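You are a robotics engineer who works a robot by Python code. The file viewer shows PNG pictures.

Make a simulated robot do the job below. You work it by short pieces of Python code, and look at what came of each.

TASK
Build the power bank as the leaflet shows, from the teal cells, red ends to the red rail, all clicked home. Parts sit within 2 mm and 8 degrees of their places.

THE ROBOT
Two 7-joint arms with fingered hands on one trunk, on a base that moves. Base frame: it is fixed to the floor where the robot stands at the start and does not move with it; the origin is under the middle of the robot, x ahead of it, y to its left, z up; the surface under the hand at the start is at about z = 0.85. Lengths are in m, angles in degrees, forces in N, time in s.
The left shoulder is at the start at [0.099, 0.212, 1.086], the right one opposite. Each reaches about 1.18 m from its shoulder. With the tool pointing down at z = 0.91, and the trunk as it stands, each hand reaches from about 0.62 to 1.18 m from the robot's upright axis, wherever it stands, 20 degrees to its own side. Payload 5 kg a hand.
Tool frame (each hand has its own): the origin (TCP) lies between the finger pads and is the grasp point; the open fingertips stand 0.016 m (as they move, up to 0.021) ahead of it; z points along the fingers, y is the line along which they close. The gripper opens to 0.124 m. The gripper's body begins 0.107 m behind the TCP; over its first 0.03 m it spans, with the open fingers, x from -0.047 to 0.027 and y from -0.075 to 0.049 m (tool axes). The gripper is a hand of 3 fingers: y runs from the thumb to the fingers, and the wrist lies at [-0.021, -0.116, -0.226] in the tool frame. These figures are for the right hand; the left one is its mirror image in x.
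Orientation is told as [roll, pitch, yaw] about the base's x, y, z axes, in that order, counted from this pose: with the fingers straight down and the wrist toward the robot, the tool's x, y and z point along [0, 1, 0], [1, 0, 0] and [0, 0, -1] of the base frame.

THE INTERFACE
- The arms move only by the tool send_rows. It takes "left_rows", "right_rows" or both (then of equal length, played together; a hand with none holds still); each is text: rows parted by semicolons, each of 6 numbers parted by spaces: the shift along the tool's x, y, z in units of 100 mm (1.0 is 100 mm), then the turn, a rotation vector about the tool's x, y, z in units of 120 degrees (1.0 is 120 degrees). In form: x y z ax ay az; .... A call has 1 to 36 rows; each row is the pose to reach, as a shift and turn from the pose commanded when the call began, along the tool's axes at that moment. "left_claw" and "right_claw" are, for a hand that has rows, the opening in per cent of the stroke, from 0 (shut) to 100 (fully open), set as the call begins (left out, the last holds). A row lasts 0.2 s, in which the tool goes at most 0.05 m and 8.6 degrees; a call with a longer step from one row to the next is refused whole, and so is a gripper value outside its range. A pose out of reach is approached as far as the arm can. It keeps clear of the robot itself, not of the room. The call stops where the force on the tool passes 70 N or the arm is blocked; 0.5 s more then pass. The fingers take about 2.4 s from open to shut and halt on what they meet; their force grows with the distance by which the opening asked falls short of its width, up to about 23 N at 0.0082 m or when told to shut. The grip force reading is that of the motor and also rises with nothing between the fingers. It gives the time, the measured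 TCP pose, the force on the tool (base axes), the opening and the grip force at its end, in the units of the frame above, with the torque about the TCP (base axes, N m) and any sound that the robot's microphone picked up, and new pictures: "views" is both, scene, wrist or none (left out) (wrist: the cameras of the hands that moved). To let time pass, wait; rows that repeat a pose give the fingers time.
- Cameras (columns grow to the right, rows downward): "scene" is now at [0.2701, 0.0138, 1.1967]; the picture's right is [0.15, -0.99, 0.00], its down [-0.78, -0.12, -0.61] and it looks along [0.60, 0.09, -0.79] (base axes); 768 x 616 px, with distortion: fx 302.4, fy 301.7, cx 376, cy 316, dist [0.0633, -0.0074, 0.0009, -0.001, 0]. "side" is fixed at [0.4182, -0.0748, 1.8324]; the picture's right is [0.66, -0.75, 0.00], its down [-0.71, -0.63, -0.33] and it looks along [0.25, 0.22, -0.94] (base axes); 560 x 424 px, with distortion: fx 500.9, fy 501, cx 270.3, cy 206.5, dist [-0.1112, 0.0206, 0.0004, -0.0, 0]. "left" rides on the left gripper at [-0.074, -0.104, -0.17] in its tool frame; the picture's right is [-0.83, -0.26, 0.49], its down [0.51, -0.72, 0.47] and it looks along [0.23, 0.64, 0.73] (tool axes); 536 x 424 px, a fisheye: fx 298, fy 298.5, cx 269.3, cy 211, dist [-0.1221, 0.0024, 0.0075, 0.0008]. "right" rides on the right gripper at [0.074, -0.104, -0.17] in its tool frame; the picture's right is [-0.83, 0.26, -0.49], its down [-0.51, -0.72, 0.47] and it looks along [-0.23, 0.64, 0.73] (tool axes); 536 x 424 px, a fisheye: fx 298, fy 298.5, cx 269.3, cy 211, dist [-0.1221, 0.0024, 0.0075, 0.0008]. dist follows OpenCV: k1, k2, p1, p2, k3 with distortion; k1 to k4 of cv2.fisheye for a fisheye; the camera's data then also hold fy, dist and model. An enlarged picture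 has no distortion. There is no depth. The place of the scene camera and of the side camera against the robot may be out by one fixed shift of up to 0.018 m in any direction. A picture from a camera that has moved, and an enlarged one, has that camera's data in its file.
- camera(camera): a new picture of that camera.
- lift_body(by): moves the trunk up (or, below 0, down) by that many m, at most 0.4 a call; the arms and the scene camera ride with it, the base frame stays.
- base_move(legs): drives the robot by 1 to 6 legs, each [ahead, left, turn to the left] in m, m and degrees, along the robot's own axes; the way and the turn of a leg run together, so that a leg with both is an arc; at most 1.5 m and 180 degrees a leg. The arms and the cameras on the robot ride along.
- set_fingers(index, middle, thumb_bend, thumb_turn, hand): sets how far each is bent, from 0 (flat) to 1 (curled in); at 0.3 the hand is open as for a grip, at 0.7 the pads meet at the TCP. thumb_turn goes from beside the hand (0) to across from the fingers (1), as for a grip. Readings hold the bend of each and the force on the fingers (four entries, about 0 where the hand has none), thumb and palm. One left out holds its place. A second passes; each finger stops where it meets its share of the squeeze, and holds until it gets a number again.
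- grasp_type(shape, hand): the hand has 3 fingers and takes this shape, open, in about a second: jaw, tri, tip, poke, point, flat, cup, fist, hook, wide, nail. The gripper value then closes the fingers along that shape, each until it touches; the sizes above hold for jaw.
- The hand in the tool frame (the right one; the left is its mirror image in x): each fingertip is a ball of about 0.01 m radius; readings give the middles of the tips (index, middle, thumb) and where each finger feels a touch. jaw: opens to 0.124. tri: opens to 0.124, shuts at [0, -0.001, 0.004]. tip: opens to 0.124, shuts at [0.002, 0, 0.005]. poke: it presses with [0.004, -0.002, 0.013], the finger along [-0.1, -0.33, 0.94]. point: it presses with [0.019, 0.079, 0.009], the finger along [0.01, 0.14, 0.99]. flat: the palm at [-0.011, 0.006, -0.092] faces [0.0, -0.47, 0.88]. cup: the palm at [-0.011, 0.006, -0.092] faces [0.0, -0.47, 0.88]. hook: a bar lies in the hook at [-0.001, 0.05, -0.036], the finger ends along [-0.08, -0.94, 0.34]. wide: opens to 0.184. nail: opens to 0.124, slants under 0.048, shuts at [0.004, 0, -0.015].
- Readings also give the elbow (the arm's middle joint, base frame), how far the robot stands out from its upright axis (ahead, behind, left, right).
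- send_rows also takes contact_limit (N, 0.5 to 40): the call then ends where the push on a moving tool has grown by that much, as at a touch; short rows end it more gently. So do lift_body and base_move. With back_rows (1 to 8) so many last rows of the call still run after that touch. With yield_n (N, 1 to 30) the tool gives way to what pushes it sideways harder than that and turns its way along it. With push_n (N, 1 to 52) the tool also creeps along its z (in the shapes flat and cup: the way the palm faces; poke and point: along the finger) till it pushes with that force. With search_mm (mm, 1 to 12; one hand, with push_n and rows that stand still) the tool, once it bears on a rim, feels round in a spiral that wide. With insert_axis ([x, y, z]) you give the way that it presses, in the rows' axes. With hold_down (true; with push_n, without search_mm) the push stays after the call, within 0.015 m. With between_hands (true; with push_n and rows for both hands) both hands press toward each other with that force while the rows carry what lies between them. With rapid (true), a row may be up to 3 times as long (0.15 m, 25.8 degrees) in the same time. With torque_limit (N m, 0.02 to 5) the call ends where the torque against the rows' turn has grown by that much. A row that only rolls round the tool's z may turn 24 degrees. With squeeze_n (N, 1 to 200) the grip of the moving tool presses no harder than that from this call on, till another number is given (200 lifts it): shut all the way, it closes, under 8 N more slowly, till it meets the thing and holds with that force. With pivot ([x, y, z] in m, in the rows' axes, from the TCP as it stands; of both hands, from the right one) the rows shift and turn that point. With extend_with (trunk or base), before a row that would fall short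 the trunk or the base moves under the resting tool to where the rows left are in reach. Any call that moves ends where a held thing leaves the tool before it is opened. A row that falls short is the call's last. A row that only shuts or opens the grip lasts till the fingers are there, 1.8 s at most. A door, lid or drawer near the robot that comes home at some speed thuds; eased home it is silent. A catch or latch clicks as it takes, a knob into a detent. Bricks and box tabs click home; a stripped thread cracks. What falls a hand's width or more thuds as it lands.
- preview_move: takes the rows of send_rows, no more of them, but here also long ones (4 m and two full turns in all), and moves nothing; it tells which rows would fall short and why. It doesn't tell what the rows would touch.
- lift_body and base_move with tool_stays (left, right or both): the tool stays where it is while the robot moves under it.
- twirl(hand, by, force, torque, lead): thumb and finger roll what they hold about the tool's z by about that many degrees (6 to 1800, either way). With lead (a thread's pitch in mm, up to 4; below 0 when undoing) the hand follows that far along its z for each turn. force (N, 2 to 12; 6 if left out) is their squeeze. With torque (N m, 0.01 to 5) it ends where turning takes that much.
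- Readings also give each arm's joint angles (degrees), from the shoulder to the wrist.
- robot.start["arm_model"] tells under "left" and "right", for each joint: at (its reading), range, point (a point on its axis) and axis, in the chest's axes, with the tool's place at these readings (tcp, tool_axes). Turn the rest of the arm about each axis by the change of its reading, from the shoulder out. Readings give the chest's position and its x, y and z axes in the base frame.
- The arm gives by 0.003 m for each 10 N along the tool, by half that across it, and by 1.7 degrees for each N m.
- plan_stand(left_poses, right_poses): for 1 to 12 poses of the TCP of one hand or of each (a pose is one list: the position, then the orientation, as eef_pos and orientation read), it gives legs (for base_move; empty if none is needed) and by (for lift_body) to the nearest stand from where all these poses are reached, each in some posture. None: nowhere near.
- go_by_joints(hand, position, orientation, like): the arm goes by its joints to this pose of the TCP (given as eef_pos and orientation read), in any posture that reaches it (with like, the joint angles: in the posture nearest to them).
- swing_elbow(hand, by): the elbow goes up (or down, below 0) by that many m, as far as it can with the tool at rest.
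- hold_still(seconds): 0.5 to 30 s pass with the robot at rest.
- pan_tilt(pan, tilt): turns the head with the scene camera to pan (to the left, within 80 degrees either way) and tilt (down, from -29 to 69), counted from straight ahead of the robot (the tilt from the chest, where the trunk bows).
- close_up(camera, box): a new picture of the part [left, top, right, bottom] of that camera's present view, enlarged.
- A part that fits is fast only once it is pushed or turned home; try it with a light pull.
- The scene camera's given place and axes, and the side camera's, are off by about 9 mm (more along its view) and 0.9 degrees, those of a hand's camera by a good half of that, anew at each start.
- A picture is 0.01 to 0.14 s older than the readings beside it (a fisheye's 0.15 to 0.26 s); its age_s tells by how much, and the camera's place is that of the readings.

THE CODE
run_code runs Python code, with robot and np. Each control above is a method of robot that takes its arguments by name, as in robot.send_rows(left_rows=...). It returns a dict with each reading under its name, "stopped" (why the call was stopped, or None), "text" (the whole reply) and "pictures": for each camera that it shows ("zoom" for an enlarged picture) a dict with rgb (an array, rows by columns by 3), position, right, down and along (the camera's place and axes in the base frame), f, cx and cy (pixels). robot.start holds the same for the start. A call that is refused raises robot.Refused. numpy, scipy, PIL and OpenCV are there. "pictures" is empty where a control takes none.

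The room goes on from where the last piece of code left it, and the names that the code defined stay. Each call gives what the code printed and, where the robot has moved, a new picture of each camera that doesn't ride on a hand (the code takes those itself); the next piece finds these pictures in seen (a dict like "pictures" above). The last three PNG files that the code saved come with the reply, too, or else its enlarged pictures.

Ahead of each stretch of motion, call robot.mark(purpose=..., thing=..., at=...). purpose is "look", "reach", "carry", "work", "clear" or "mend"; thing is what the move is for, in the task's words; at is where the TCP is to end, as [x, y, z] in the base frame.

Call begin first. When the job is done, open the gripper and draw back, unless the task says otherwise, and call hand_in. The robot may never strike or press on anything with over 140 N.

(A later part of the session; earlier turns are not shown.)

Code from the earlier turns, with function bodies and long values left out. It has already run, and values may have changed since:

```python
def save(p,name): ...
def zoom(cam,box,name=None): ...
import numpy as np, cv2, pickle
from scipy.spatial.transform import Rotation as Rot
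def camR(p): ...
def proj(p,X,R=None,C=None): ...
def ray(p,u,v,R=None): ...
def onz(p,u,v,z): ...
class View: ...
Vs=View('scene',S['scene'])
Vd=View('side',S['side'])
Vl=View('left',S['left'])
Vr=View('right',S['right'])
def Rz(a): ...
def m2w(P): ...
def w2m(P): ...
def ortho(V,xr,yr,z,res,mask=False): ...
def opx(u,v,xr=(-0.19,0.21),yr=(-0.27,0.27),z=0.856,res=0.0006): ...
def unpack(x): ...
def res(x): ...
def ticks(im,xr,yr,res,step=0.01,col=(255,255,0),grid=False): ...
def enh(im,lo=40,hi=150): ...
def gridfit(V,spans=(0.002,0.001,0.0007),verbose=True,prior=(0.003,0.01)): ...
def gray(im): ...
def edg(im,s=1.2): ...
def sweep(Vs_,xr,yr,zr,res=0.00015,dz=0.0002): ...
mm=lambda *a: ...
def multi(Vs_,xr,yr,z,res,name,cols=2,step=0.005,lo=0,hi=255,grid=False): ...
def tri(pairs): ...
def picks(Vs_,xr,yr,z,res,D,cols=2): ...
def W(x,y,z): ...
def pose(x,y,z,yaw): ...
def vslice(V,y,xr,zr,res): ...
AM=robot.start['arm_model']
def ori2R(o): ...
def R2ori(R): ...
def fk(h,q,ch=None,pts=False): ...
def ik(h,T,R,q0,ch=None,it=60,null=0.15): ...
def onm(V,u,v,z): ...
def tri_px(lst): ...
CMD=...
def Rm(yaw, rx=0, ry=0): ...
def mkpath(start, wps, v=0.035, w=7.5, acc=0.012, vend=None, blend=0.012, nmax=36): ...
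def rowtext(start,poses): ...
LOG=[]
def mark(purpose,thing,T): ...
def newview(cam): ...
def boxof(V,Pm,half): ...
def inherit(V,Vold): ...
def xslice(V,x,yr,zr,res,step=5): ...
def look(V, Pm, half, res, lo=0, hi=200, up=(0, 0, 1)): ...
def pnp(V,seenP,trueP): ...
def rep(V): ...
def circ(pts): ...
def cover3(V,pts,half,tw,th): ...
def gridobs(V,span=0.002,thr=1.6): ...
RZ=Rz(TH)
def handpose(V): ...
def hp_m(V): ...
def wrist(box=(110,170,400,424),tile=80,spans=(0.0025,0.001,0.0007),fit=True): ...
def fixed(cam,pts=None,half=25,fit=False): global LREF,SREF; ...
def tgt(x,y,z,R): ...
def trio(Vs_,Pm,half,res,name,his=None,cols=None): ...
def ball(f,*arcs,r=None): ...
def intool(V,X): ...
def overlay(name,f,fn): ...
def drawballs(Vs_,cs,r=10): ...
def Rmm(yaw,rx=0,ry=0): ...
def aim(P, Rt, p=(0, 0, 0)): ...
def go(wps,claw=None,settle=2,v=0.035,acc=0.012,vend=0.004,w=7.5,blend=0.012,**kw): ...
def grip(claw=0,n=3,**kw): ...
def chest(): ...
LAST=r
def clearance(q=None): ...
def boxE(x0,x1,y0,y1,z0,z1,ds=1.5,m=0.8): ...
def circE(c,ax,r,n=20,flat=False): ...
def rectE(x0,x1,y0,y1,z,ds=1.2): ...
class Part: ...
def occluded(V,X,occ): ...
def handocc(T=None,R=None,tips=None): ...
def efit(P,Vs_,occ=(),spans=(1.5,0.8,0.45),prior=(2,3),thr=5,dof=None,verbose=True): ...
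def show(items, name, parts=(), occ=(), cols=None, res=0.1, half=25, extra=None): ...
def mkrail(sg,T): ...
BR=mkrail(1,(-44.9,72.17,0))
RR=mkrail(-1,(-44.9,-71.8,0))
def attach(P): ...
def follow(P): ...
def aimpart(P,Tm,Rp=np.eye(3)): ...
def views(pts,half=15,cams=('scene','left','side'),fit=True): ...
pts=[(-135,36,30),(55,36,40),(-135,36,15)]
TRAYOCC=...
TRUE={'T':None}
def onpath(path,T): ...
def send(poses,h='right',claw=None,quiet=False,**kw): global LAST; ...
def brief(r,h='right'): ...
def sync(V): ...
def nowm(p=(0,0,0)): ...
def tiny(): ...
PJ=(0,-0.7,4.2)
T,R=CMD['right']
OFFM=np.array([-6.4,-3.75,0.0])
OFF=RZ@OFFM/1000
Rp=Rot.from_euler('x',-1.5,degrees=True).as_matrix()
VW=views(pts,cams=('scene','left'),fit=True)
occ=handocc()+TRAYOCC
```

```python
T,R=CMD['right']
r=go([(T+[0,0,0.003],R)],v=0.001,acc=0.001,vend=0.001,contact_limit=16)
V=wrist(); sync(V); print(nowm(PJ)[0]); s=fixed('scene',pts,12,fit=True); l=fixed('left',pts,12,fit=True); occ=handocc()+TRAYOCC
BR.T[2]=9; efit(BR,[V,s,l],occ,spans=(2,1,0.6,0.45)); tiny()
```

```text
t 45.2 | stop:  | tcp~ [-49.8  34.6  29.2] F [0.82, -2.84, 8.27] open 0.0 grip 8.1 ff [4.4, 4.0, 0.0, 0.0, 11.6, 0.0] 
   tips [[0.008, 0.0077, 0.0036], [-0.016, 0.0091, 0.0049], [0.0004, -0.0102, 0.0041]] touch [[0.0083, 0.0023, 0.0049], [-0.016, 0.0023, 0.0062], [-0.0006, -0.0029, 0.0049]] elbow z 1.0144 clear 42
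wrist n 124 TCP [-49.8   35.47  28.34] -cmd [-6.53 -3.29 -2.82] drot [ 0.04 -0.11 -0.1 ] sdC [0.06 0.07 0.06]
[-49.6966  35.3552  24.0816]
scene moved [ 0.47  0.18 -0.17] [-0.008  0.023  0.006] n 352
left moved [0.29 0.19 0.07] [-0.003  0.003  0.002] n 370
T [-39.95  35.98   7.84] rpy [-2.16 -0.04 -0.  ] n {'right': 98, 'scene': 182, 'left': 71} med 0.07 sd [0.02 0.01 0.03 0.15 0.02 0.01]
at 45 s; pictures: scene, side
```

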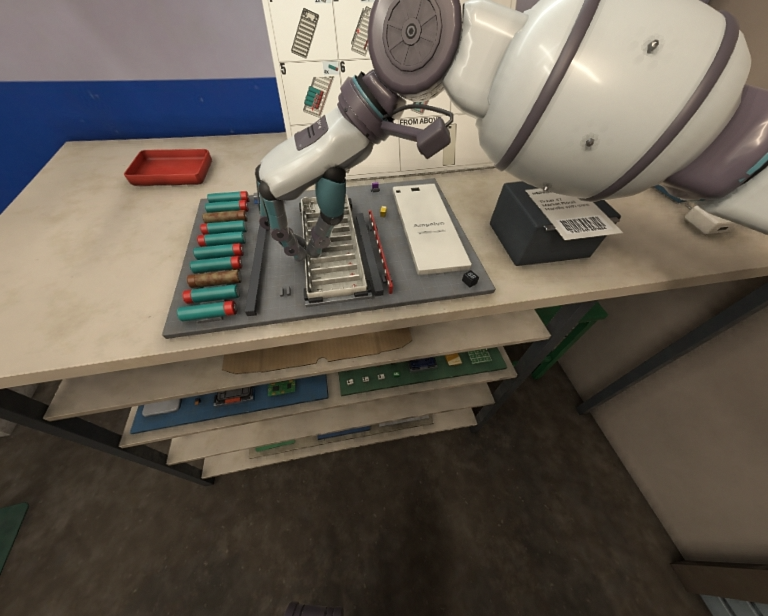

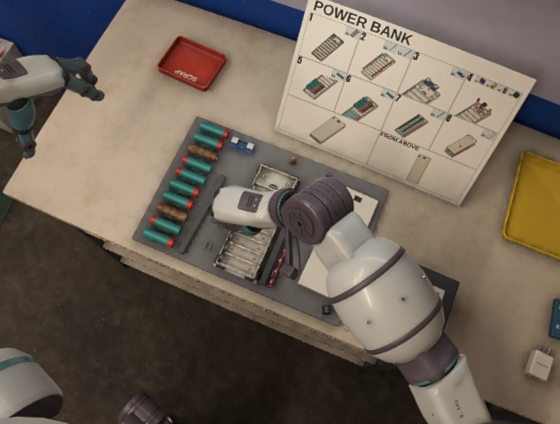

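```python
T,R=CMD['right']
r=go([(T+[0,0,0.003],R)],v=0.001,acc=0.001,vend=0.001)
V=wrist(); sync(V); print(nowm(PJ)[0]); s=fixed('scene',pts,12,fit=True); l=fixed('left',pts,12,fit=True); occ=handocc()+TRAYOCC
BR.T[2]=8.5; efit(BR,[V,s,l],occ,spans=(2,1,0.6,0.45)); tiny()
```

```text
t 46.5 | stop:  | tcp~ [-50.2  35.2  30.1] F [0.43, -2.68, 2.2] open 0.0005 grip 7.4 ff [3.0, 3.4, 0.0, 0.0, 9.5, 0.1] 
   tips [[0.008, 0.0077, 0.0036], [-0.0154, 0.0086, 0.0039], [0.0004, -0.0102, 0.0041]] touch [[0.0085, 0.0019, 0.0055], [-0.0153, 0.0021, 0.0054], [-0.0003, -0.0034, 0.0053]] elbow z 1.0144 clear 42
wrist n 124 TCP [-49.45  35.54  28.91] -cmd [-6.19 -3.22 -5.24] drot [-0.03  0.02 -0.09] sdC [0.06 0.08 0.06]
[-49.3588  35.4187  24.6594]
scene moved [ 0.4   0.12 -0.12] [-0.007  0.019 -0.002] n 355
left moved [ 0.45  0.06 -0.14] [0.    0.02  0.003] n 371
T [-39.92  35.71   7.94] rpy [-3.36 -0.03 -0.02] n {'right': 99, 'scene': 180, 'left': 73} med 0.08 sd [0.02 0.01 0.03 0.17 0.02 0.01]
at 47 s; pictures: scene, side
```

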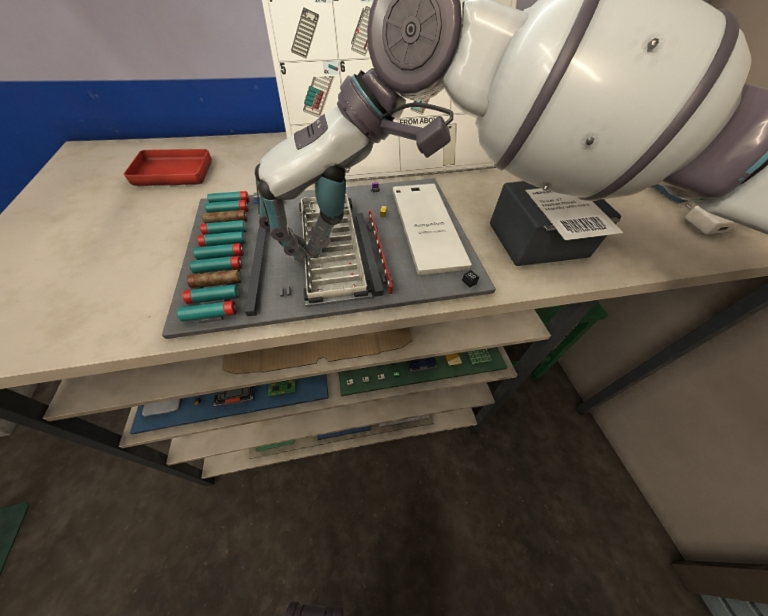

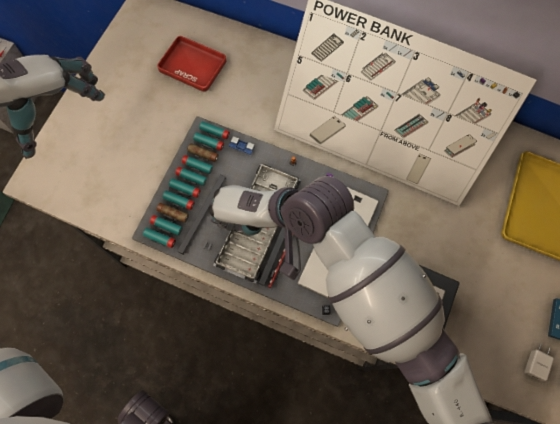

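```python
# the command lies about 1 mm under the tool
CMD['right'][0]=TRUE['T']-OFF-np.array([0,0,0.001])
r=grip(8,2)
PI=(8.1,10.7,13.9)
mark('work','black rail',aim((-40,35.8,24),Rmm(90,0,-6),PI)[0])
T,R=CMD['right']
r=go([(T+[0,0,0.016],R)],settle=0,v=0.008,acc=0.005,vend=0.005,quiet=True)
r=go([aim((-40,35.8,29),Rmm(90,0,-6),PI),aim((-40,35.8,27),Rmm(90,0,-6),PI)],claw=3,v=0.005,acc=0.003,vend=0.002,w=3,blend=0.001)
VW=views(pts,cams=('scene','left'),fit=True); print(nowm(PI)[0]); occ=handocc()+TRAYOCC
BR.R=np.eye(3); efit(BR,VW,occ,spans=(1,0.6,0.45)); tiny()
```

```text
t 48.2 | stop:  | tcp~ [-50.1  36.1  27.6] F [-0.15, -0.91, 1.37] open 0.0099 grip 0.0 ff [0.1, 0.0, 0.0, 0.0, 0.9, 0.0] 
   tips [[0.0085, 0.0129, 0.0039], [-0.0154, 0.0151, 0.0052], [-0.0005, -0.017, 0.004]] touch [None, None, [-0.0063, -0.0177, 0.0077]] elbow z 1.0144 clear 41
t 50.9 | stop:  | tcp~ [-34.3  25.   41.4] F [0.14, -0.73, -0.2] open 0.0038 grip 0.1 ff [0.1, 0.1, 0.1, 0.0, 0.1, 0.0] 
   tips [[0.0084, 0.0107, 0.0052], [-0.0155, 0.012, 0.0048], [0.0, -0.013, 0.0038]] touch None elbow z 1.0567 clear 79
wrist n 167 TCP [-33.79  25.86  41.95] -cmd [-6.8  -2.99  0.28] drot [-0.1  -0.16  0.06] sdC [0.05 0.08 0.05]
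scene moved [-0.07  0.38  0.79] [-0.019  0.007 -0.001] n 370
left moved [ 0.04  0.36 -0.32] [-0.019  0.014 -0.003] n 369
[-40.3668  36.5222  27.2399]
T [-39.72  35.85   7.87] rpy [-1.39 -0.04  0.01] n {'right': 127, 'scene': 159, 'left': 77} med 0.08 sd [0.02 0.01 0.03 0.16 0.02 0.01]
at 51 s; pictures: scene, side
```

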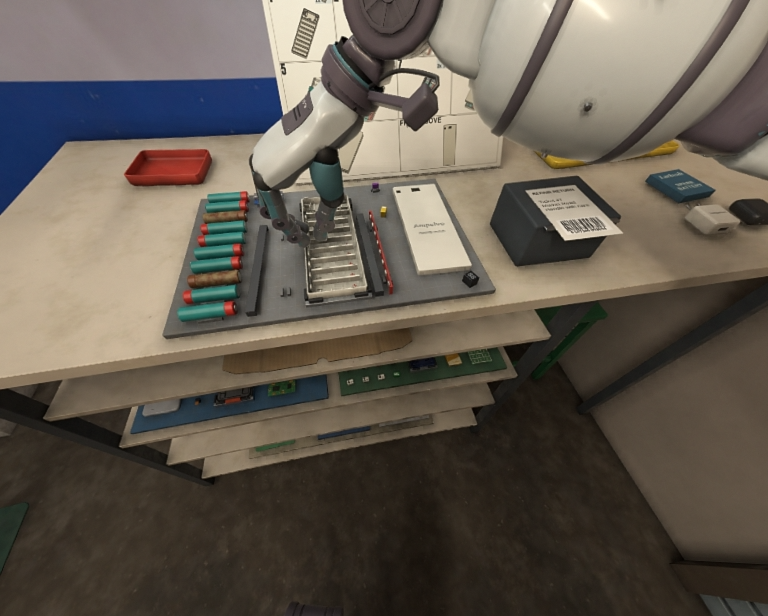

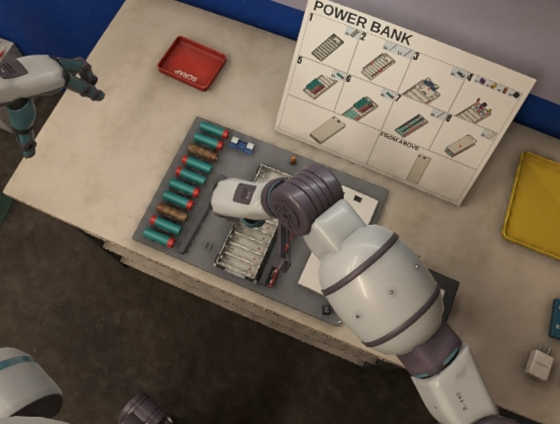

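```python
def press(F,depth=0.025,step=0.0015,**kw):
    T,R=CMD['right']; n=int(np.ceil(depth/step))
    return send([(T+[0,0,-step*k],R) for k in range(1,n+1)],contact_limit=F,**kw)
r=press(30)
VW=views(pts,cams=('scene','left'),fit=True); print(nowm(PI)[0]); occ=handocc()+TRAYOCC
efit(BR,VW,occ,spans=(1,0.6,0.45)); tiny()
```

```text
t 54.2 | stop: stopped in row 14 (right hand): the force on the tool changed by as much as was asked; the commanded pose now lies on the row's line, as far along as  | tcp~ [-33.8  25.8  37.7] F [-0.2, 0.8, 2.9] open 0.0027 grip 0.0 ff [0.4, 2.9, 0.0, 0.0, 0.0, 0.1] 
   tips [[0.0092, 0.0158, 0.0063], [-0.0147, 0.0115, 0.0044], [0.0, -0.013, 0.0038]] touch [[0.0084, 0.0098, 0.0137], [-0.0104, 0.0074, 0.0149], None] elbow z 1.0455 clear 72
wrist n 166 TCP [-32.39  26.64  38.44] -cmd [-5.39 -2.21  0.74] drot [ 0.52 -0.3  -0.09] sdC [0.05 0.09 0.05]
scene moved [-0.8  -0.24  0.15] [ 0.018 -0.037  0.018] n 366
left moved [0.36 0.16 0.13] [-0.     0.004 -0.003] n 370
[-38.8937  37.4875  23.8371]
T [-40.37  35.28   7.73] rpy [-0.58 -0.01 -0.  ] n {'right': 123, 'scene': 139, 'left': 81} med 0.10 sd [0.02 0.02 0.04 0.15 0.03 0.02]
at 54 s; pictures: scene, side
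```

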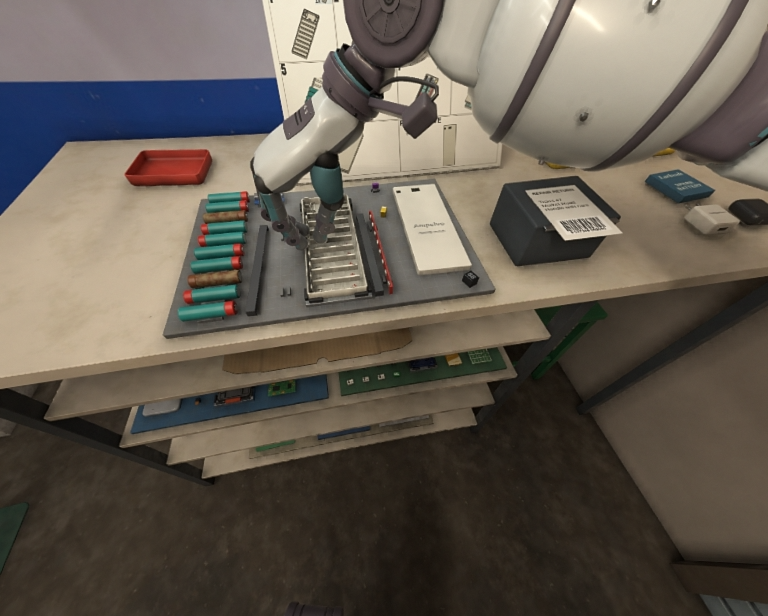

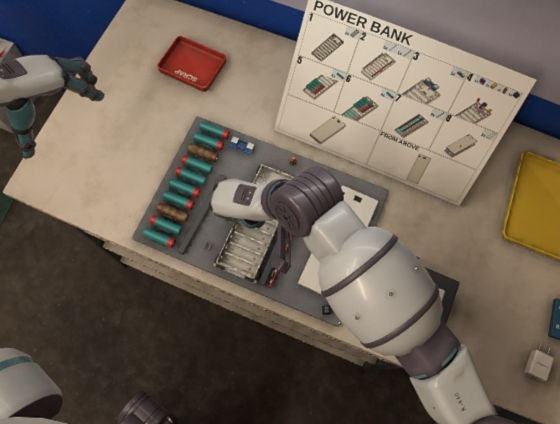

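```python
def simq(q0,path,null=0.0):
    q=np.array(q0,float); out=[]
    for T,R in path: q,e,mg=ik('right',T,R,q,chest(),it=4 if null==0 else 10,null=null); out.append((q.copy(),e,mg))
    return out
st=(np.array([0.7328,-0.1272,1.1243]),ori2R([0,0,0]))
o=simq(AM['right']['at'],mkpath(st,[(W(-45,73,58),Rm(90))],v=0.01,w=2)); print(o[-1][0].round(1),fk('right',o[-1][0],chest(),True)[2][3])
for l in LOG[:]:
    if l[3]['time_s'] in (4.7,8.6,10.3,13.0,15.3,24.8,36.7,50.9): print(l[3]['time_s'],l[3]['right_joint angles'],l[3]['right_elbow'])
def predict(wps,q0=None):
    o=simq(LAST['right_joint angles'] if q0 is None else q0,mkpath(CMD['right'],wps,v=0.015,w=4))
    print('pred q',o[-1][0].round(0),'elbow z %.3f'%fk('right',o[-1][0],chest(),True)[2][3][2],'min clear',min(clearance(x[0]) for x in o),'min margin %.0f'%min(x[2] for x in o),'err %.4f'%max(x[1] for x in o))
predict([aim((-44.9,-71.8,19),Rmm(90,4),PJ)])
predict([aim((126,-96,15),Rmm(0),PJ)])
predict([aim((118,97,15),Rmm(0),PJ)])
predict([aim((5,-162,12),Rmm(90),PJ)])
```

```text
[101.7   9.1 -53.8 102.7  86.6 -91.  -24.1] [ 0.5414 -0.2581  0.9067]
4.7 [107.1, 12.4, -60.5, 102.6, 91.5, -84.2, -24.1] [0.5513, -0.2837, 0.9485]
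8.6 [106.6, 12.1, -60.8, 101.3, 90.9, -83.9, -25.2] [0.5538, -0.2831, 0.9409]
10.3 [103.3, 13.5, -61.5, 102.1, 89.8, -80.6, -27.5] [0.5415, -0.2914, 0.9209]
13.0 [120.4, 18.9, -81.7, 102.2, 104.3, -62.2, -29.8] [0.5613, -0.332, 1.0447]
15.3 [120.5, 22.4, -79.0, 102.2, 107.8, -64.5, -33.0] [0.5498, -0.3617, 1.0453]
24.8 [121.8, 21.8, -79.2, 101.5, 106.6, -67.6, -31.7] [0.5573, -0.3561, 1.0598]
36.7 [118.0, 23.1, -77.6, 104.0, 105.6, -65.0, -32.0] [0.5451, -0.3677, 1.0289]
50.9 [121.4, 23.2, -79.1, 105.0, 101.1, -64.7, -31.5] [0.5498, -0.367, 1.0567]
pred q [116.  33. -75. 104. 110. -69. -42.] elbow z 1.022 min clear 49 min margin 39 err 0.0000
pred q [125.  23. -86.  98.  58. -73.  59.] elbow z 1.080 min clear 76 min margin 38 err 0.0000
pred q [127.   4. -88.  92.  56. -79.  71.] elbow z 1.090 min clear 76 min margin 27 err 0.0000
pred q [118.  34. -76.  94. 112. -76. -52.] elbow z 1.032 min clear 55 min margin 39 err 0.0000
at 54 s; pictures: none, as the robot has not moved
```

```python
OFFM=np.array([-6.4,-3.3,0.4]); OFF=RZ@OFFM/1000
g=aim((-44.9,-71.8,25.5),Rmm(90,4),PJ)
mark('reach','red rail',aim((-44.9,-71.8,19),Rmm(90,4),PJ)[0])
T,R=CMD['right']
r=go([(T+[0,0,0.015],R),aim((-44.9,-71.8,44),Rmm(90,4),PJ),g],claw=4,v=0.02,acc=0.007,vend=0.002,blend=0.008)
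V=wrist(); sync(V); print(nowm(PJ)[0]); s=fixed('scene',[(-45,-72,20)],30,fit=True)
f=trio([s,V],(-45,-68,20),(30,25),0.1,'a.png')
```

```text
t 57.2 | stop:  | tcp~ [-44.9 -70.1  26.8] F [0.06, -0.14, -0.18] open 0.0047 grip 0.0 ff [0.0, 0.0, 0.0, 0.1, 0.0, 0.0] 
   tips [[0.008, 0.012, 0.0057], [-0.0154, 0.012, 0.0052], [-0.0001, -0.0144, 0.0035]] touch None elbow z 1.0198 clear 50
wrist n 179 TCP [-44.79 -70.67  27.9 ] -cmd [-6.29 -2.57 -1.44] drot [-0.1  -0.19 -0.25] sdC [0.06 0.07 0.06]
[-44.7803 -71.082   23.6634]
scene moved [0.54 0.26 0.67] [-0.019  0.035 -0.019] n 340
at 57 s; pictures: scene, side, a.png
```

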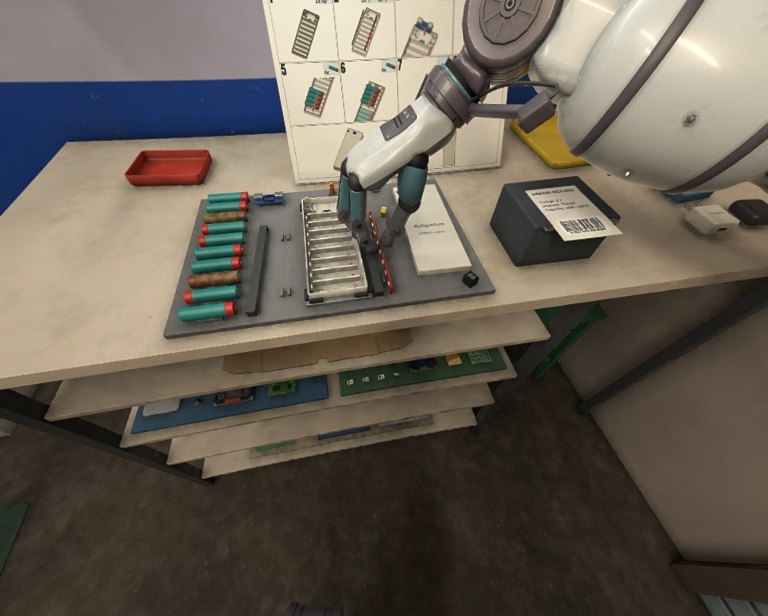

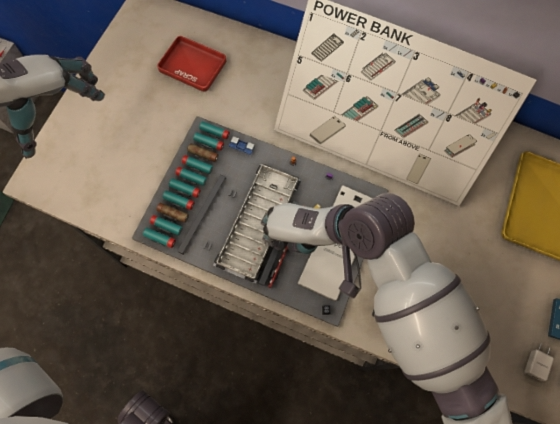

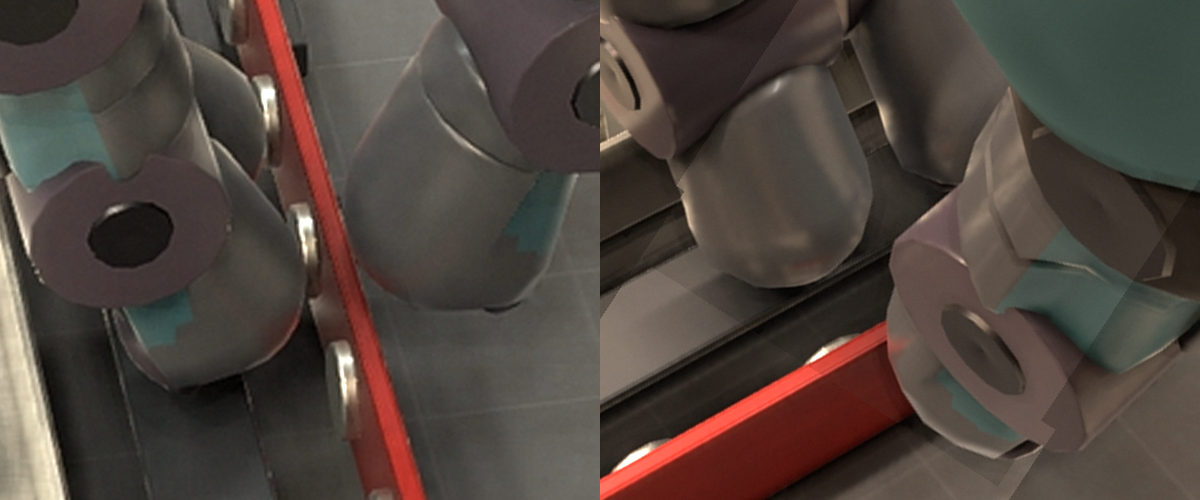

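```python
def reoff(w=(0.5,0.5,0.5)):
    global OFF,OFFM
    m=RZ.T@(TRUE['T']-CMD['right'][0])*1000; OFFM=OFFM+(m-OFFM)*np.array(w); OFF=RZ@OFFM/1000
reoff((0.5,0.5,1))
r=go([aim((-44.9,-72.1,22.5),Rmm(90,4),PJ),aim((-44.9,-72.1,17.3),Rmm(90,4),PJ)],v=0.001,acc=0.001,vend=0.001,blend=0,contact_limit=2.5)
V=wrist(); sync(V); print(nowm(PJ)[0]); s=fixed('scene',[(-45,-72,20)],30,fit=False)
f=trio([s,V],(-45,-68,17),(30,25),0.1,'a.png')
```

```text
t 59.0 | stop: stopped in row 6 (right hand): the force on the tool changed by as much as was asked; the commanded pose now lies on the row's line, as far along as t | tcp~ [-44.4 -71.2  25.7] F [0.8, 0.3, 1.0] open 0.0047 grip 0.1 ff [0.4, 0.1, 0.0, 0.0, 0.0, 0.0] 
   tips [[0.008, 0.012, 0.0057], [-0.0154, 0.012, 0.0052], [-0.0001, -0.0144, 0.0035]] touch [[0.0134, 0.0139, 0.0156], None, None] elbow z 1.0209 clear 48
wrist n 174 TCP [-44.09 -70.78  26.05] -cmd [-5.54 -2.03 -1.09] drot [-0.06 -0.17 -0.27] sdC [0.07 0.07 0.06]
[-44.0787 -71.1948  21.8135]
at 59 s; pictures: scene, side, a.png
```

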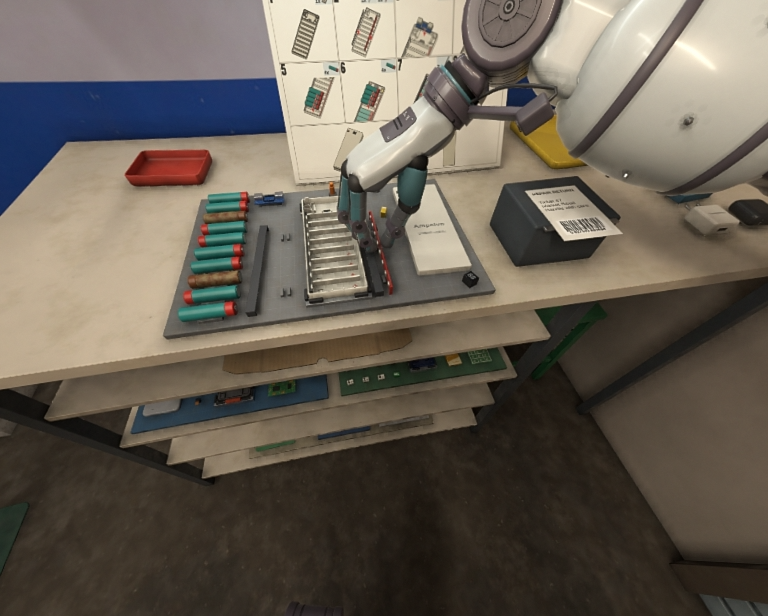

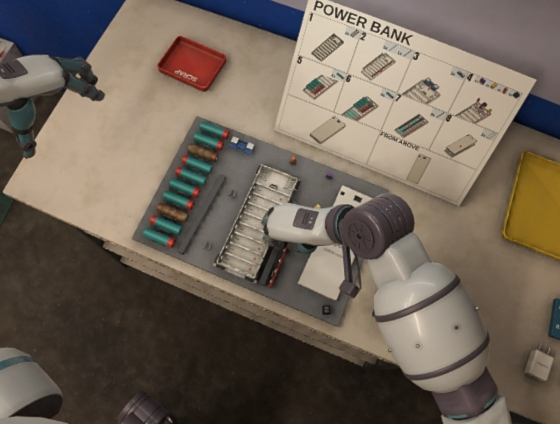

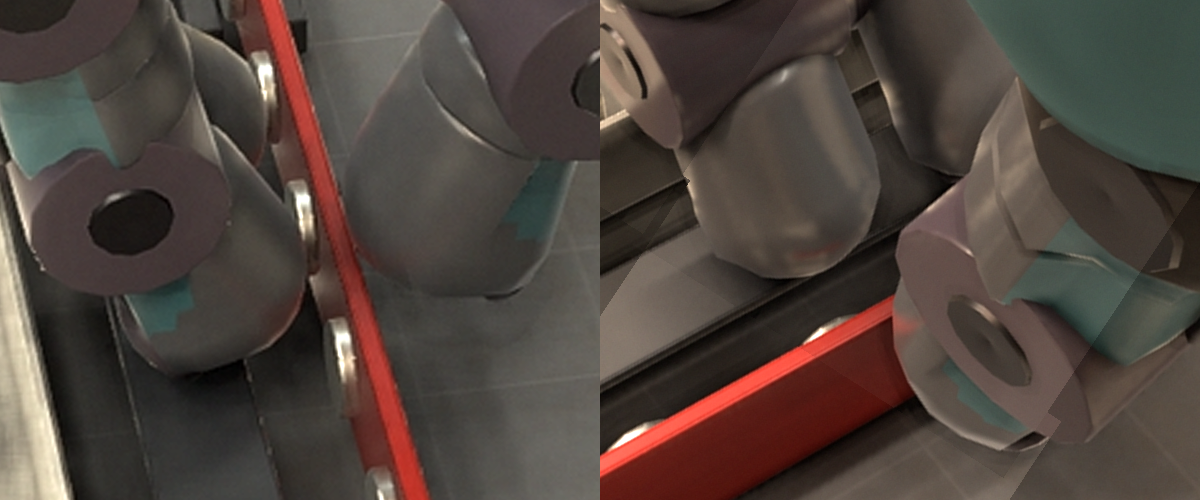

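```python
def mkbar(T,yaw): return Part([(-89.8,89.8,-5.95,5.95,9.3,10.5),(-89.8,-88.3,-5.95,5.95,0,9.4),(88.3,89.8,-5.95,5.95,0,9.4)],T=T,yaw=yaw)
BAR_R=mkbar((-43.4,-54.85,0),0.48); BAR_L=mkbar((-49.05,109.55,0),-3.22)
efit(BAR_R,[Vs,Vd,Vl,Vr],TRAYOCC,dof=[1,1,0,0,0,1]); efit(BAR_L,[Vs,Vd,Vl],dof=[1,1,0,0,0,1])
mark('work','right bar (slide it aside to free the red rail)',CMD['right'][0])
T,R=CMD['right']
r=go([(T+[0,0,-0.0008],R)],claw=16,v=0.0005,acc=0.0005,vend=0.0005,settle=3)
ptsb=[(-135,-55,10),(50,-55,10),(-135,-75,10),(50,-75,16)]
VW=views(ptsb,cams=('scene','left'),fit=False); print(nowm(PJ)[0]); occ=handocc()+TRAYOCC
show([(V,P_) for P_ in [(-120,-55,10),(-45,-55,12),(35,-55,10)] for V in VW],'a.png',[BAR_R],occ,cols=3,half=22,res=0.11)
```

```text
T [-43.4  -54.78   0.  ] rpy [0.   0.   0.47] n {'scene': 156, 'side': 101, 'left': 91, 'right': 123} med 0.11 sd [0.02 0.01 2.   3.   3.   0.01]
T [-48.92 109.69   0.  ] rpy [ 0.    0.   -3.24] n {'scene': 157, 'side': 138, 'left': 149} med 0.10 sd [0.02 0.01 2.   3.   3.   0.01]
t 60.9 | stop:  | tcp~ [-43.3 -72.6  25.9] F [0.6, -1.0, 2.38] open 0.0187 grip 0.2 ff [0.0, 3.8, 0.0, 0.0, 0.0, 0.1] 
   tips [[0.0085, 0.0189, 0.0054], [-0.0157, 0.0185, 0.0041], [0.0002, -0.021, 0.0042]] touch [None, [-0.016, 0.0311, 0.0083], None] elbow z 1.0172 clear 48
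wrist n 164 TCP [-44.31 -71.36  26.1 ] -cmd [-5.76 -2.61 -0.59] drot [ 0.02 -0.31 -0.32] sdC [0.08 0.08 0.07]
[-44.2914 -71.7671  21.8649]
at 61 s; pictures: scene, side, a.png
```

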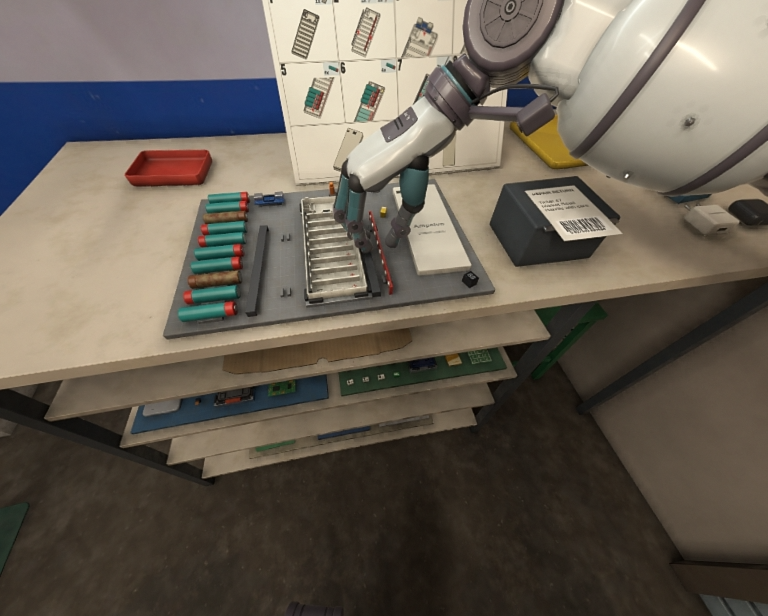

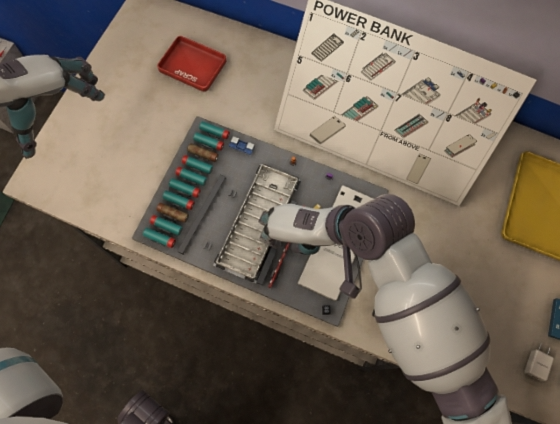

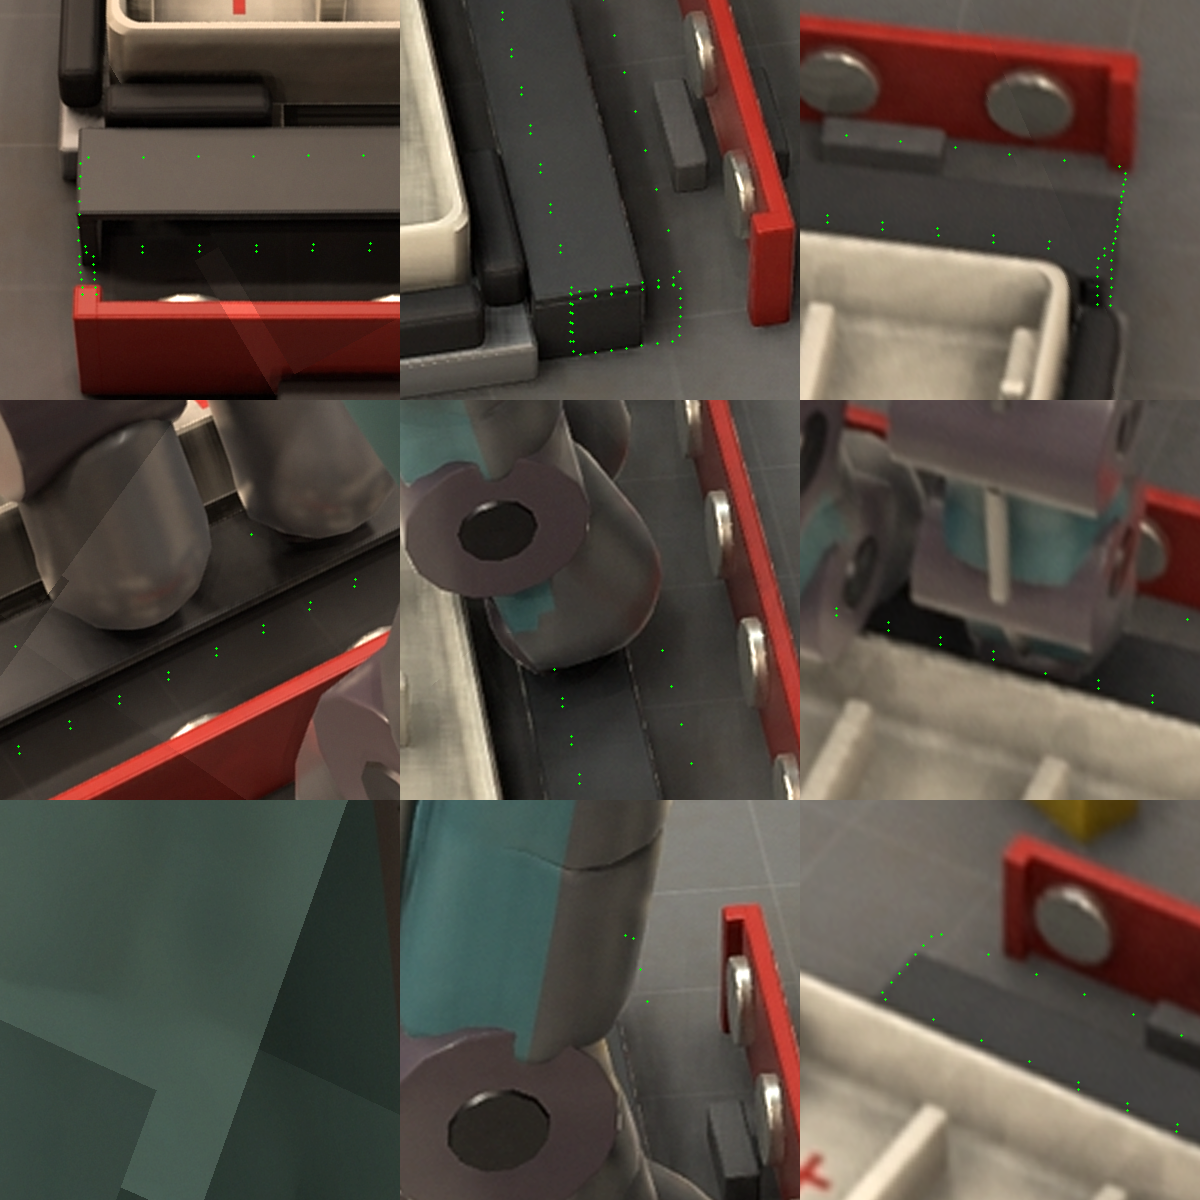

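```python
BAR_R.T[1]+=4; efit(BAR_R,VW,occ,dof=[1,1,0,0,0,1])
mark('reach','red rail',aim((-44.9,-71.8,18),Rmm(90,3),PJ)[0])
T,R=CMD['right']
r=go([(T+[0,0,0.003],R)],v=0.002,acc=0.002,vend=0.002,settle=0,quiet=True)
r=go([aim((-44.9,-72.8,23.5),Rmm(90,3),PJ)],claw=3,v=0.0005,acc=0.0005,vend=0.0005,settle=1)
r=go([aim((-44.9,-72.8,17.0),Rmm(90,3),PJ)],v=0.001,acc=0.001,vend=0.001,blend=0,contact_limit=2.5)
VW=views(ptsb,cams=('scene','left'),fit=False); print(nowm(PJ)[0]); occ=handocc()+TRAYOCC
efit(BAR_R,VW,occ,dof=[1,1,0,0,0,1]); efit(RR,VW,occ)
f=trio(VW[:2],(-45,-68,17),(30,25),0.1,'a.png')
```

```text
T [-43.54 -50.88   0.  ] rpy [0.   0.   0.28] n {'right': 69, 'scene': 87, 'left': 39} med 0.10 sd [0.03 0.02 2.   3.   3.   0.03]
t 62.8 | stop:  | tcp~ [-43.4 -72.9  27.9] F [-0.3, -0.9, -0.4] open 0.0048 grip 0.9 ff [0.0, 0.0, 0.1, 0.0, 0.0, 0.0] 
   tips [[0.0084, 0.011, 0.005], [-0.016, 0.0123, 0.0058], [0.0, -0.0103, 0.0029]] touch None elbow z 1.0247 clear 51
t 64.9 | stop: stopped in row 8 (right hand): the force on the tool changed by as much as was asked; the commanded pose now lies on the row's line, as far along as t | tcp~ [-43.8 -71.7  22.9] F [-0.1, 0.3, -0.6] open 0.0035 grip 0.2 ff [0.5, 0.1, 0.0, 0.1, 0.0, 0.0] 
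   tips [[0.0079, 0.0121, 0.0046], [-0.0164, 0.012, 0.0033], [-0.0007, -0.0126, 0.0035]] touch [[0.0088, 0.0138, 0.0118], None, None] elbow z 1.0198 clear 48
wrist n 175 TCP [-44.29 -72.15  22.86] -cmd [-5.74 -2.77 -1.49] drot [ 0.18 -0.03 -0.28] sdC [0.07 0.08 0.06]
[-44.2887 -72.6199  18.6253]
T [-43.63 -48.67   0.  ] rpy [0.   0.   2.09] n {'right': 57, 'scene': 93, 'left': 40} med 0.08 sd [0.03 0.02 2.   3.   3.   0.03]
T [-44.85 -71.71  -0.07] rpy [-1.85  0.05  0.01] n {'right': 73, 'scene': 210, 'left': 172} med 0.14 sd [0.02 0.02 0.03 0.14 0.03 0.01]
at 65 s; pictures: scene, side, a.png
```

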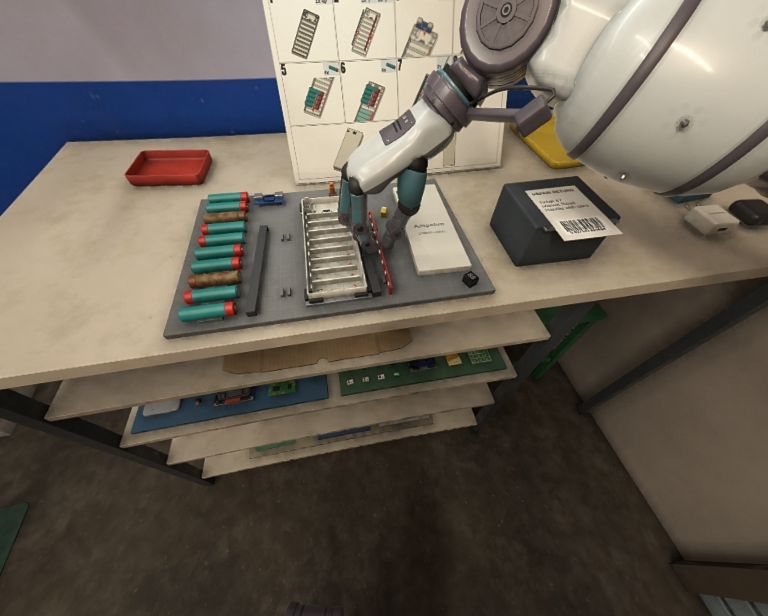

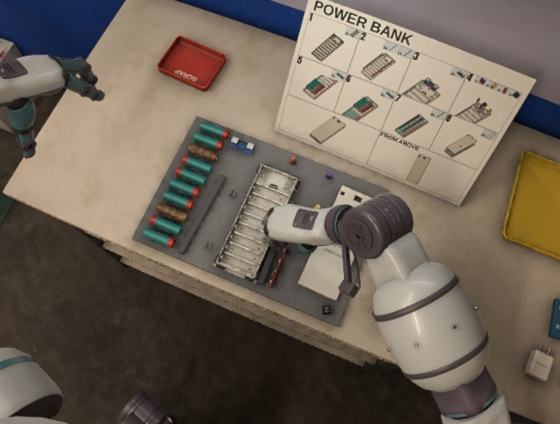

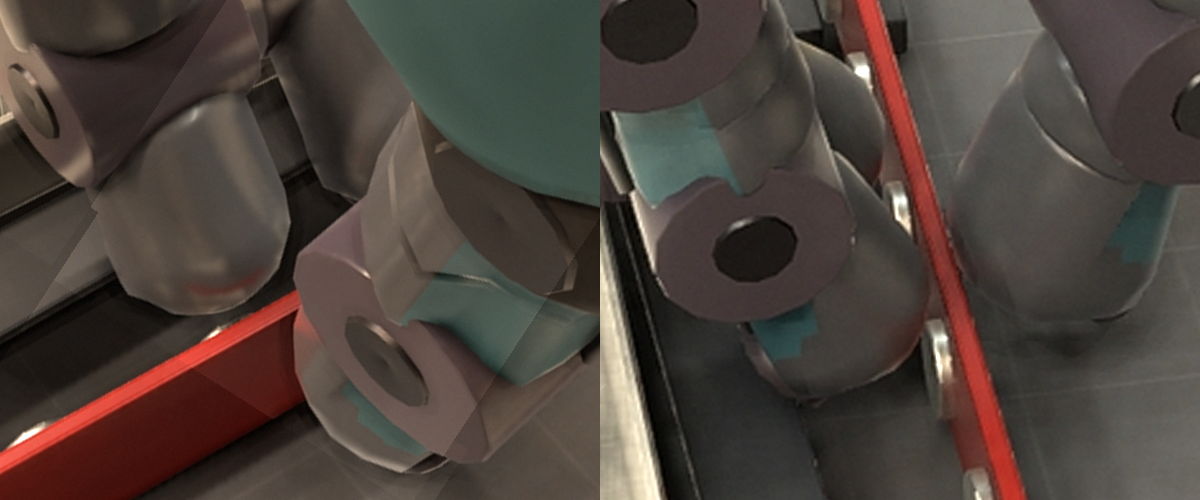

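```python
r=grip(0,3,squeeze_n=7)
RR.T=np.array([-44.85,-71.8,-0.1]); RR.R=np.eye(3); TRUE['T']=VW[0].T; TRUE['R']=VW[0].Rh; attach(RR)
g1=aimpart(RR,(-44.85,-72.3,4)); g2=aimpart(RR,(-44.85,-72,28)); g3=aimpart(RR,(-40.2,-35.2,28)); g4=aimpart(RR,(-40.2,-35.2,24.5))
mark('carry','red rail',g4[0])
r=go([g1],v=0.002,acc=0.001,vend=0.002,settle=0)
if r['stopped'] is None and r['right_finger forces'][4]>3:
    r=go([g2,g3,g4],v=0.012,acc=0.004,vend=0.002,blend=0.005)
ptsr=[(-135,-35,30),(55,-35,40),(-135,-35,15)]
VW=views(ptsr,cams=('scene','left')); follow(RR); print(RR.pose()); occ=handocc()+TRAYOCC
efit(RR,VW,occ,spans=(3,2,1,0.6,0.45))
show([(V,P_) for P_ in [(-115,-35,28),(35,-35,28)] for V in VW],'a.png',[RR],occ,cols=3,half=20,res=0.11)
```

```text
t 66.0 | stop:  | tcp~ [-43.7 -71.5  23. ] F [-0.17, 0.19, 1.13] open 0.0 grip 7.2 ff [4.5, 2.3, 0.1, 0.1, 6.2, 0.0] 
   tips [[0.0092, 0.0094, 0.0057], [-0.0155, 0.01, 0.0052], [0.0002, -0.0098, 0.0041]] touch [[0.0087, 0.0023, 0.0059], [-0.0156, 0.0021, 0.0064], [-0.0003, -0.0011, 0.0071]] elbow z 1.0198 clear 48
t 67.0 | stop:  | tcp~ [-44.3 -72.2  27.7] F [-0.3, 0.1, 0.6] open 0.0 grip 6.8 ff [4.3, 2.1, 0.0, 0.0, 6.0, 0.0] 
   tips [[0.0076, 0.0084, 0.0049], [-0.0155, 0.01, 0.0052], [0.0002, -0.0098, 0.0041]] touch [[0.0074, 0.0017, 0.0077], [-0.0156, 0.002, 0.0075], [0.0001, -0.0014, 0.0068]] elbow z 1.0238 clear 52
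t 69.3 | stop:  | tcp~ [-37.4 -34.5  48.4] F [0.35, 0.16, 0.22] open 0.0 grip 7.2 ff [4.1, 2.1, 0.0, 0.0, 6.0, 0.1] 
   tips [[0.0076, 0.0084, 0.0049], [-0.0155, 0.01, 0.0052], [0.0002, -0.0098, 0.0041]] touch [[0.008, 0.0018, 0.0084], [-0.0152, 0.0023, 0.0074], [-0.0001, -0.0024, 0.0065]] elbow z 1.0313 clear 66
wrist n 248 TCP [-38.41 -34.18  48.01] -cmd [-5.12 -1.57 -0.88] drot [ 0.4   0.   -0.45] sdC [0.05 0.05 0.05]
scene moved [ 0.28 -0.2  -0.77] [0.01  0.006 0.007] n 382
left moved [-0.28 -0.13 -0.1 ] [-0.001 -0.014  0.006] n 409
T [-38.97 -33.67  25.06] rpy [ 0.4   0.   -0.45]
T [-38.9  -34.52  24.65] rpy [-4.91 -0.08 -0.62] n {'right': 72, 'scene': 113, 'left': 203} med 0.11 sd [0.02 0.02 0.03 0.16 0.03 0.01]
at 69 s; pictures: scene, side, a.png
```

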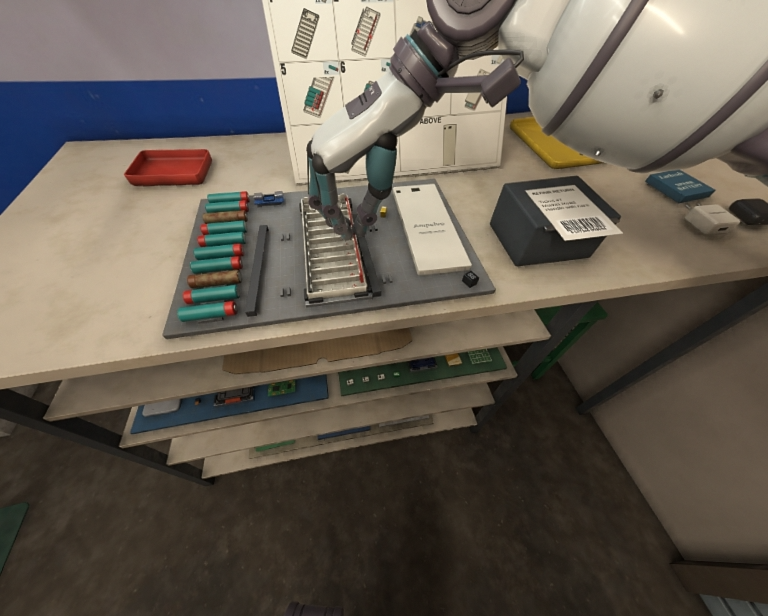

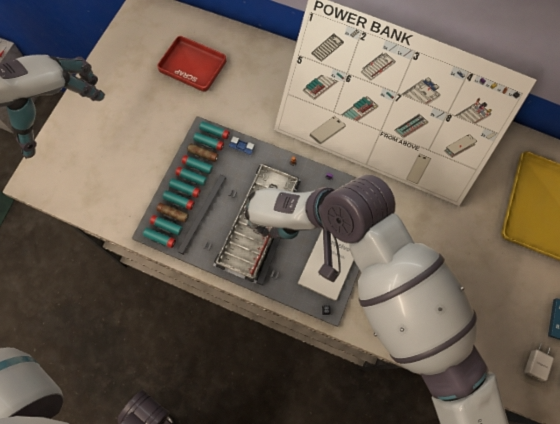

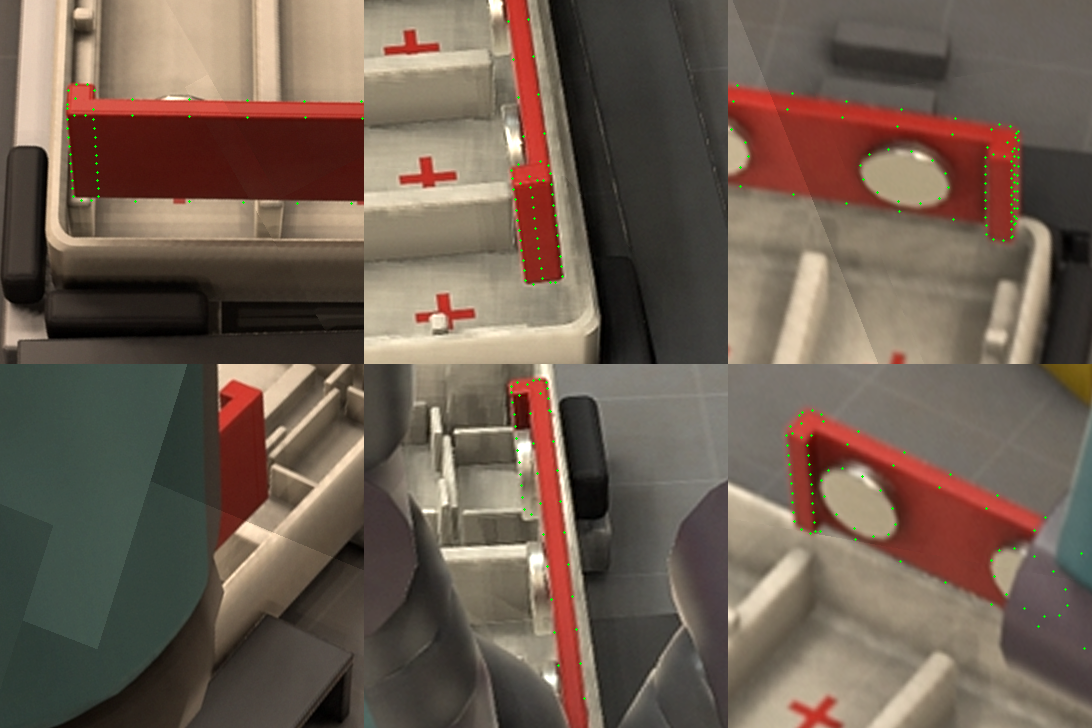

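```python
PATHS=[]
_send0=send
def send(poses,h='right',claw=None,quiet=False,**kw):
    rec=dict(start=(CMD[h][0].copy(),CMD[h][1].copy()),poses=list(poses),q0=list(LAST['right_joint angles']),ch=chest(),kw=kw,meas=None)
    r=_send0(poses,h,claw,quiet,**kw); rec['q1']=list(r['right_joint angles']); rec['stopped']=r['stopped']; rec['read']=np.array(r['right_eef_pos']); rec['F']=r.get('right_mean force',r['right_ft_force']); PATHS.append(rec); return r
_sync0=sync
def sync(V):
    _sync0(V)
    if PATHS: PATHS[-1]['meas']=(V.T.copy(),V.Rh.copy()); PATHS[-1]['cmd']=(CMD['right'][0].copy(),CMD['right'][1].copy())
attach(RR); reoff((0.4,0.4,0.7)); print(OFFM)
Rp=Rot.from_euler('xz',[-0.5,0.2],degrees=True).as_matrix()
r=go([aimpart(RR,(-40.2,-35.2,24.5),Rp),aimpart(RR,(-40.2,-35.2,21.3),Rp)],v=0.002,acc=0.001,vend=0.001,w=1.5,blend=0)
VW=views(ptsr,cams=('scene','left'),fit=False); follow(RR); print(RR.pose()); occ=handocc()+TRAYOCC
efit(RR,VW,occ,spans=(1.5,1,0.6,0.45))
show([(V,P_) for P_ in [(-115,-35,26),(35,-35,26)] for V in VW],'a.png',[RR],occ,cols=3,half=20,res=0.11)
```

```text
[-5.8565 -2.389  -1.0486]
t 71.0 | stop:  | tcp~ [-39.2 -37.6  44.2] F [-0.23, -0.04, -0.62] open 0.0 grip 6.9 ff [4.1, 2.1, 0.1, 0.1, 6.1, 0.0] 
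   tips [[0.0076, 0.0084, 0.0049], [-0.0155, 0.01, 0.0052], [0.0002, -0.0098, 0.0041]] touch [[0.008, 0.0021, 0.0081], [-0.015, 0.0018, 0.0072], [0.0005, -0.0015, 0.0063]] elbow z 1.013 clear 47
wrist n 234 TCP [-39.36 -37.17  44.26] -cmd [-5.53 -2.91 -1.41] drot [ 0.42 -0.11 -0.37] sdC [0.04 0.05 0.05]
T [-39.82 -35.55  20.95] rpy [-0.08 -0.11 -0.17]
T [-39.83 -35.35  21.15] rpy [ 0.84 -0.07 -0.16] n {'right': 72, 'scene': 114, 'left': 203} med 0.14 sd [0.02 0.02 0.03 0.17 0.03 0.01]
at 71 s; pictures: scene, side, a.png
```

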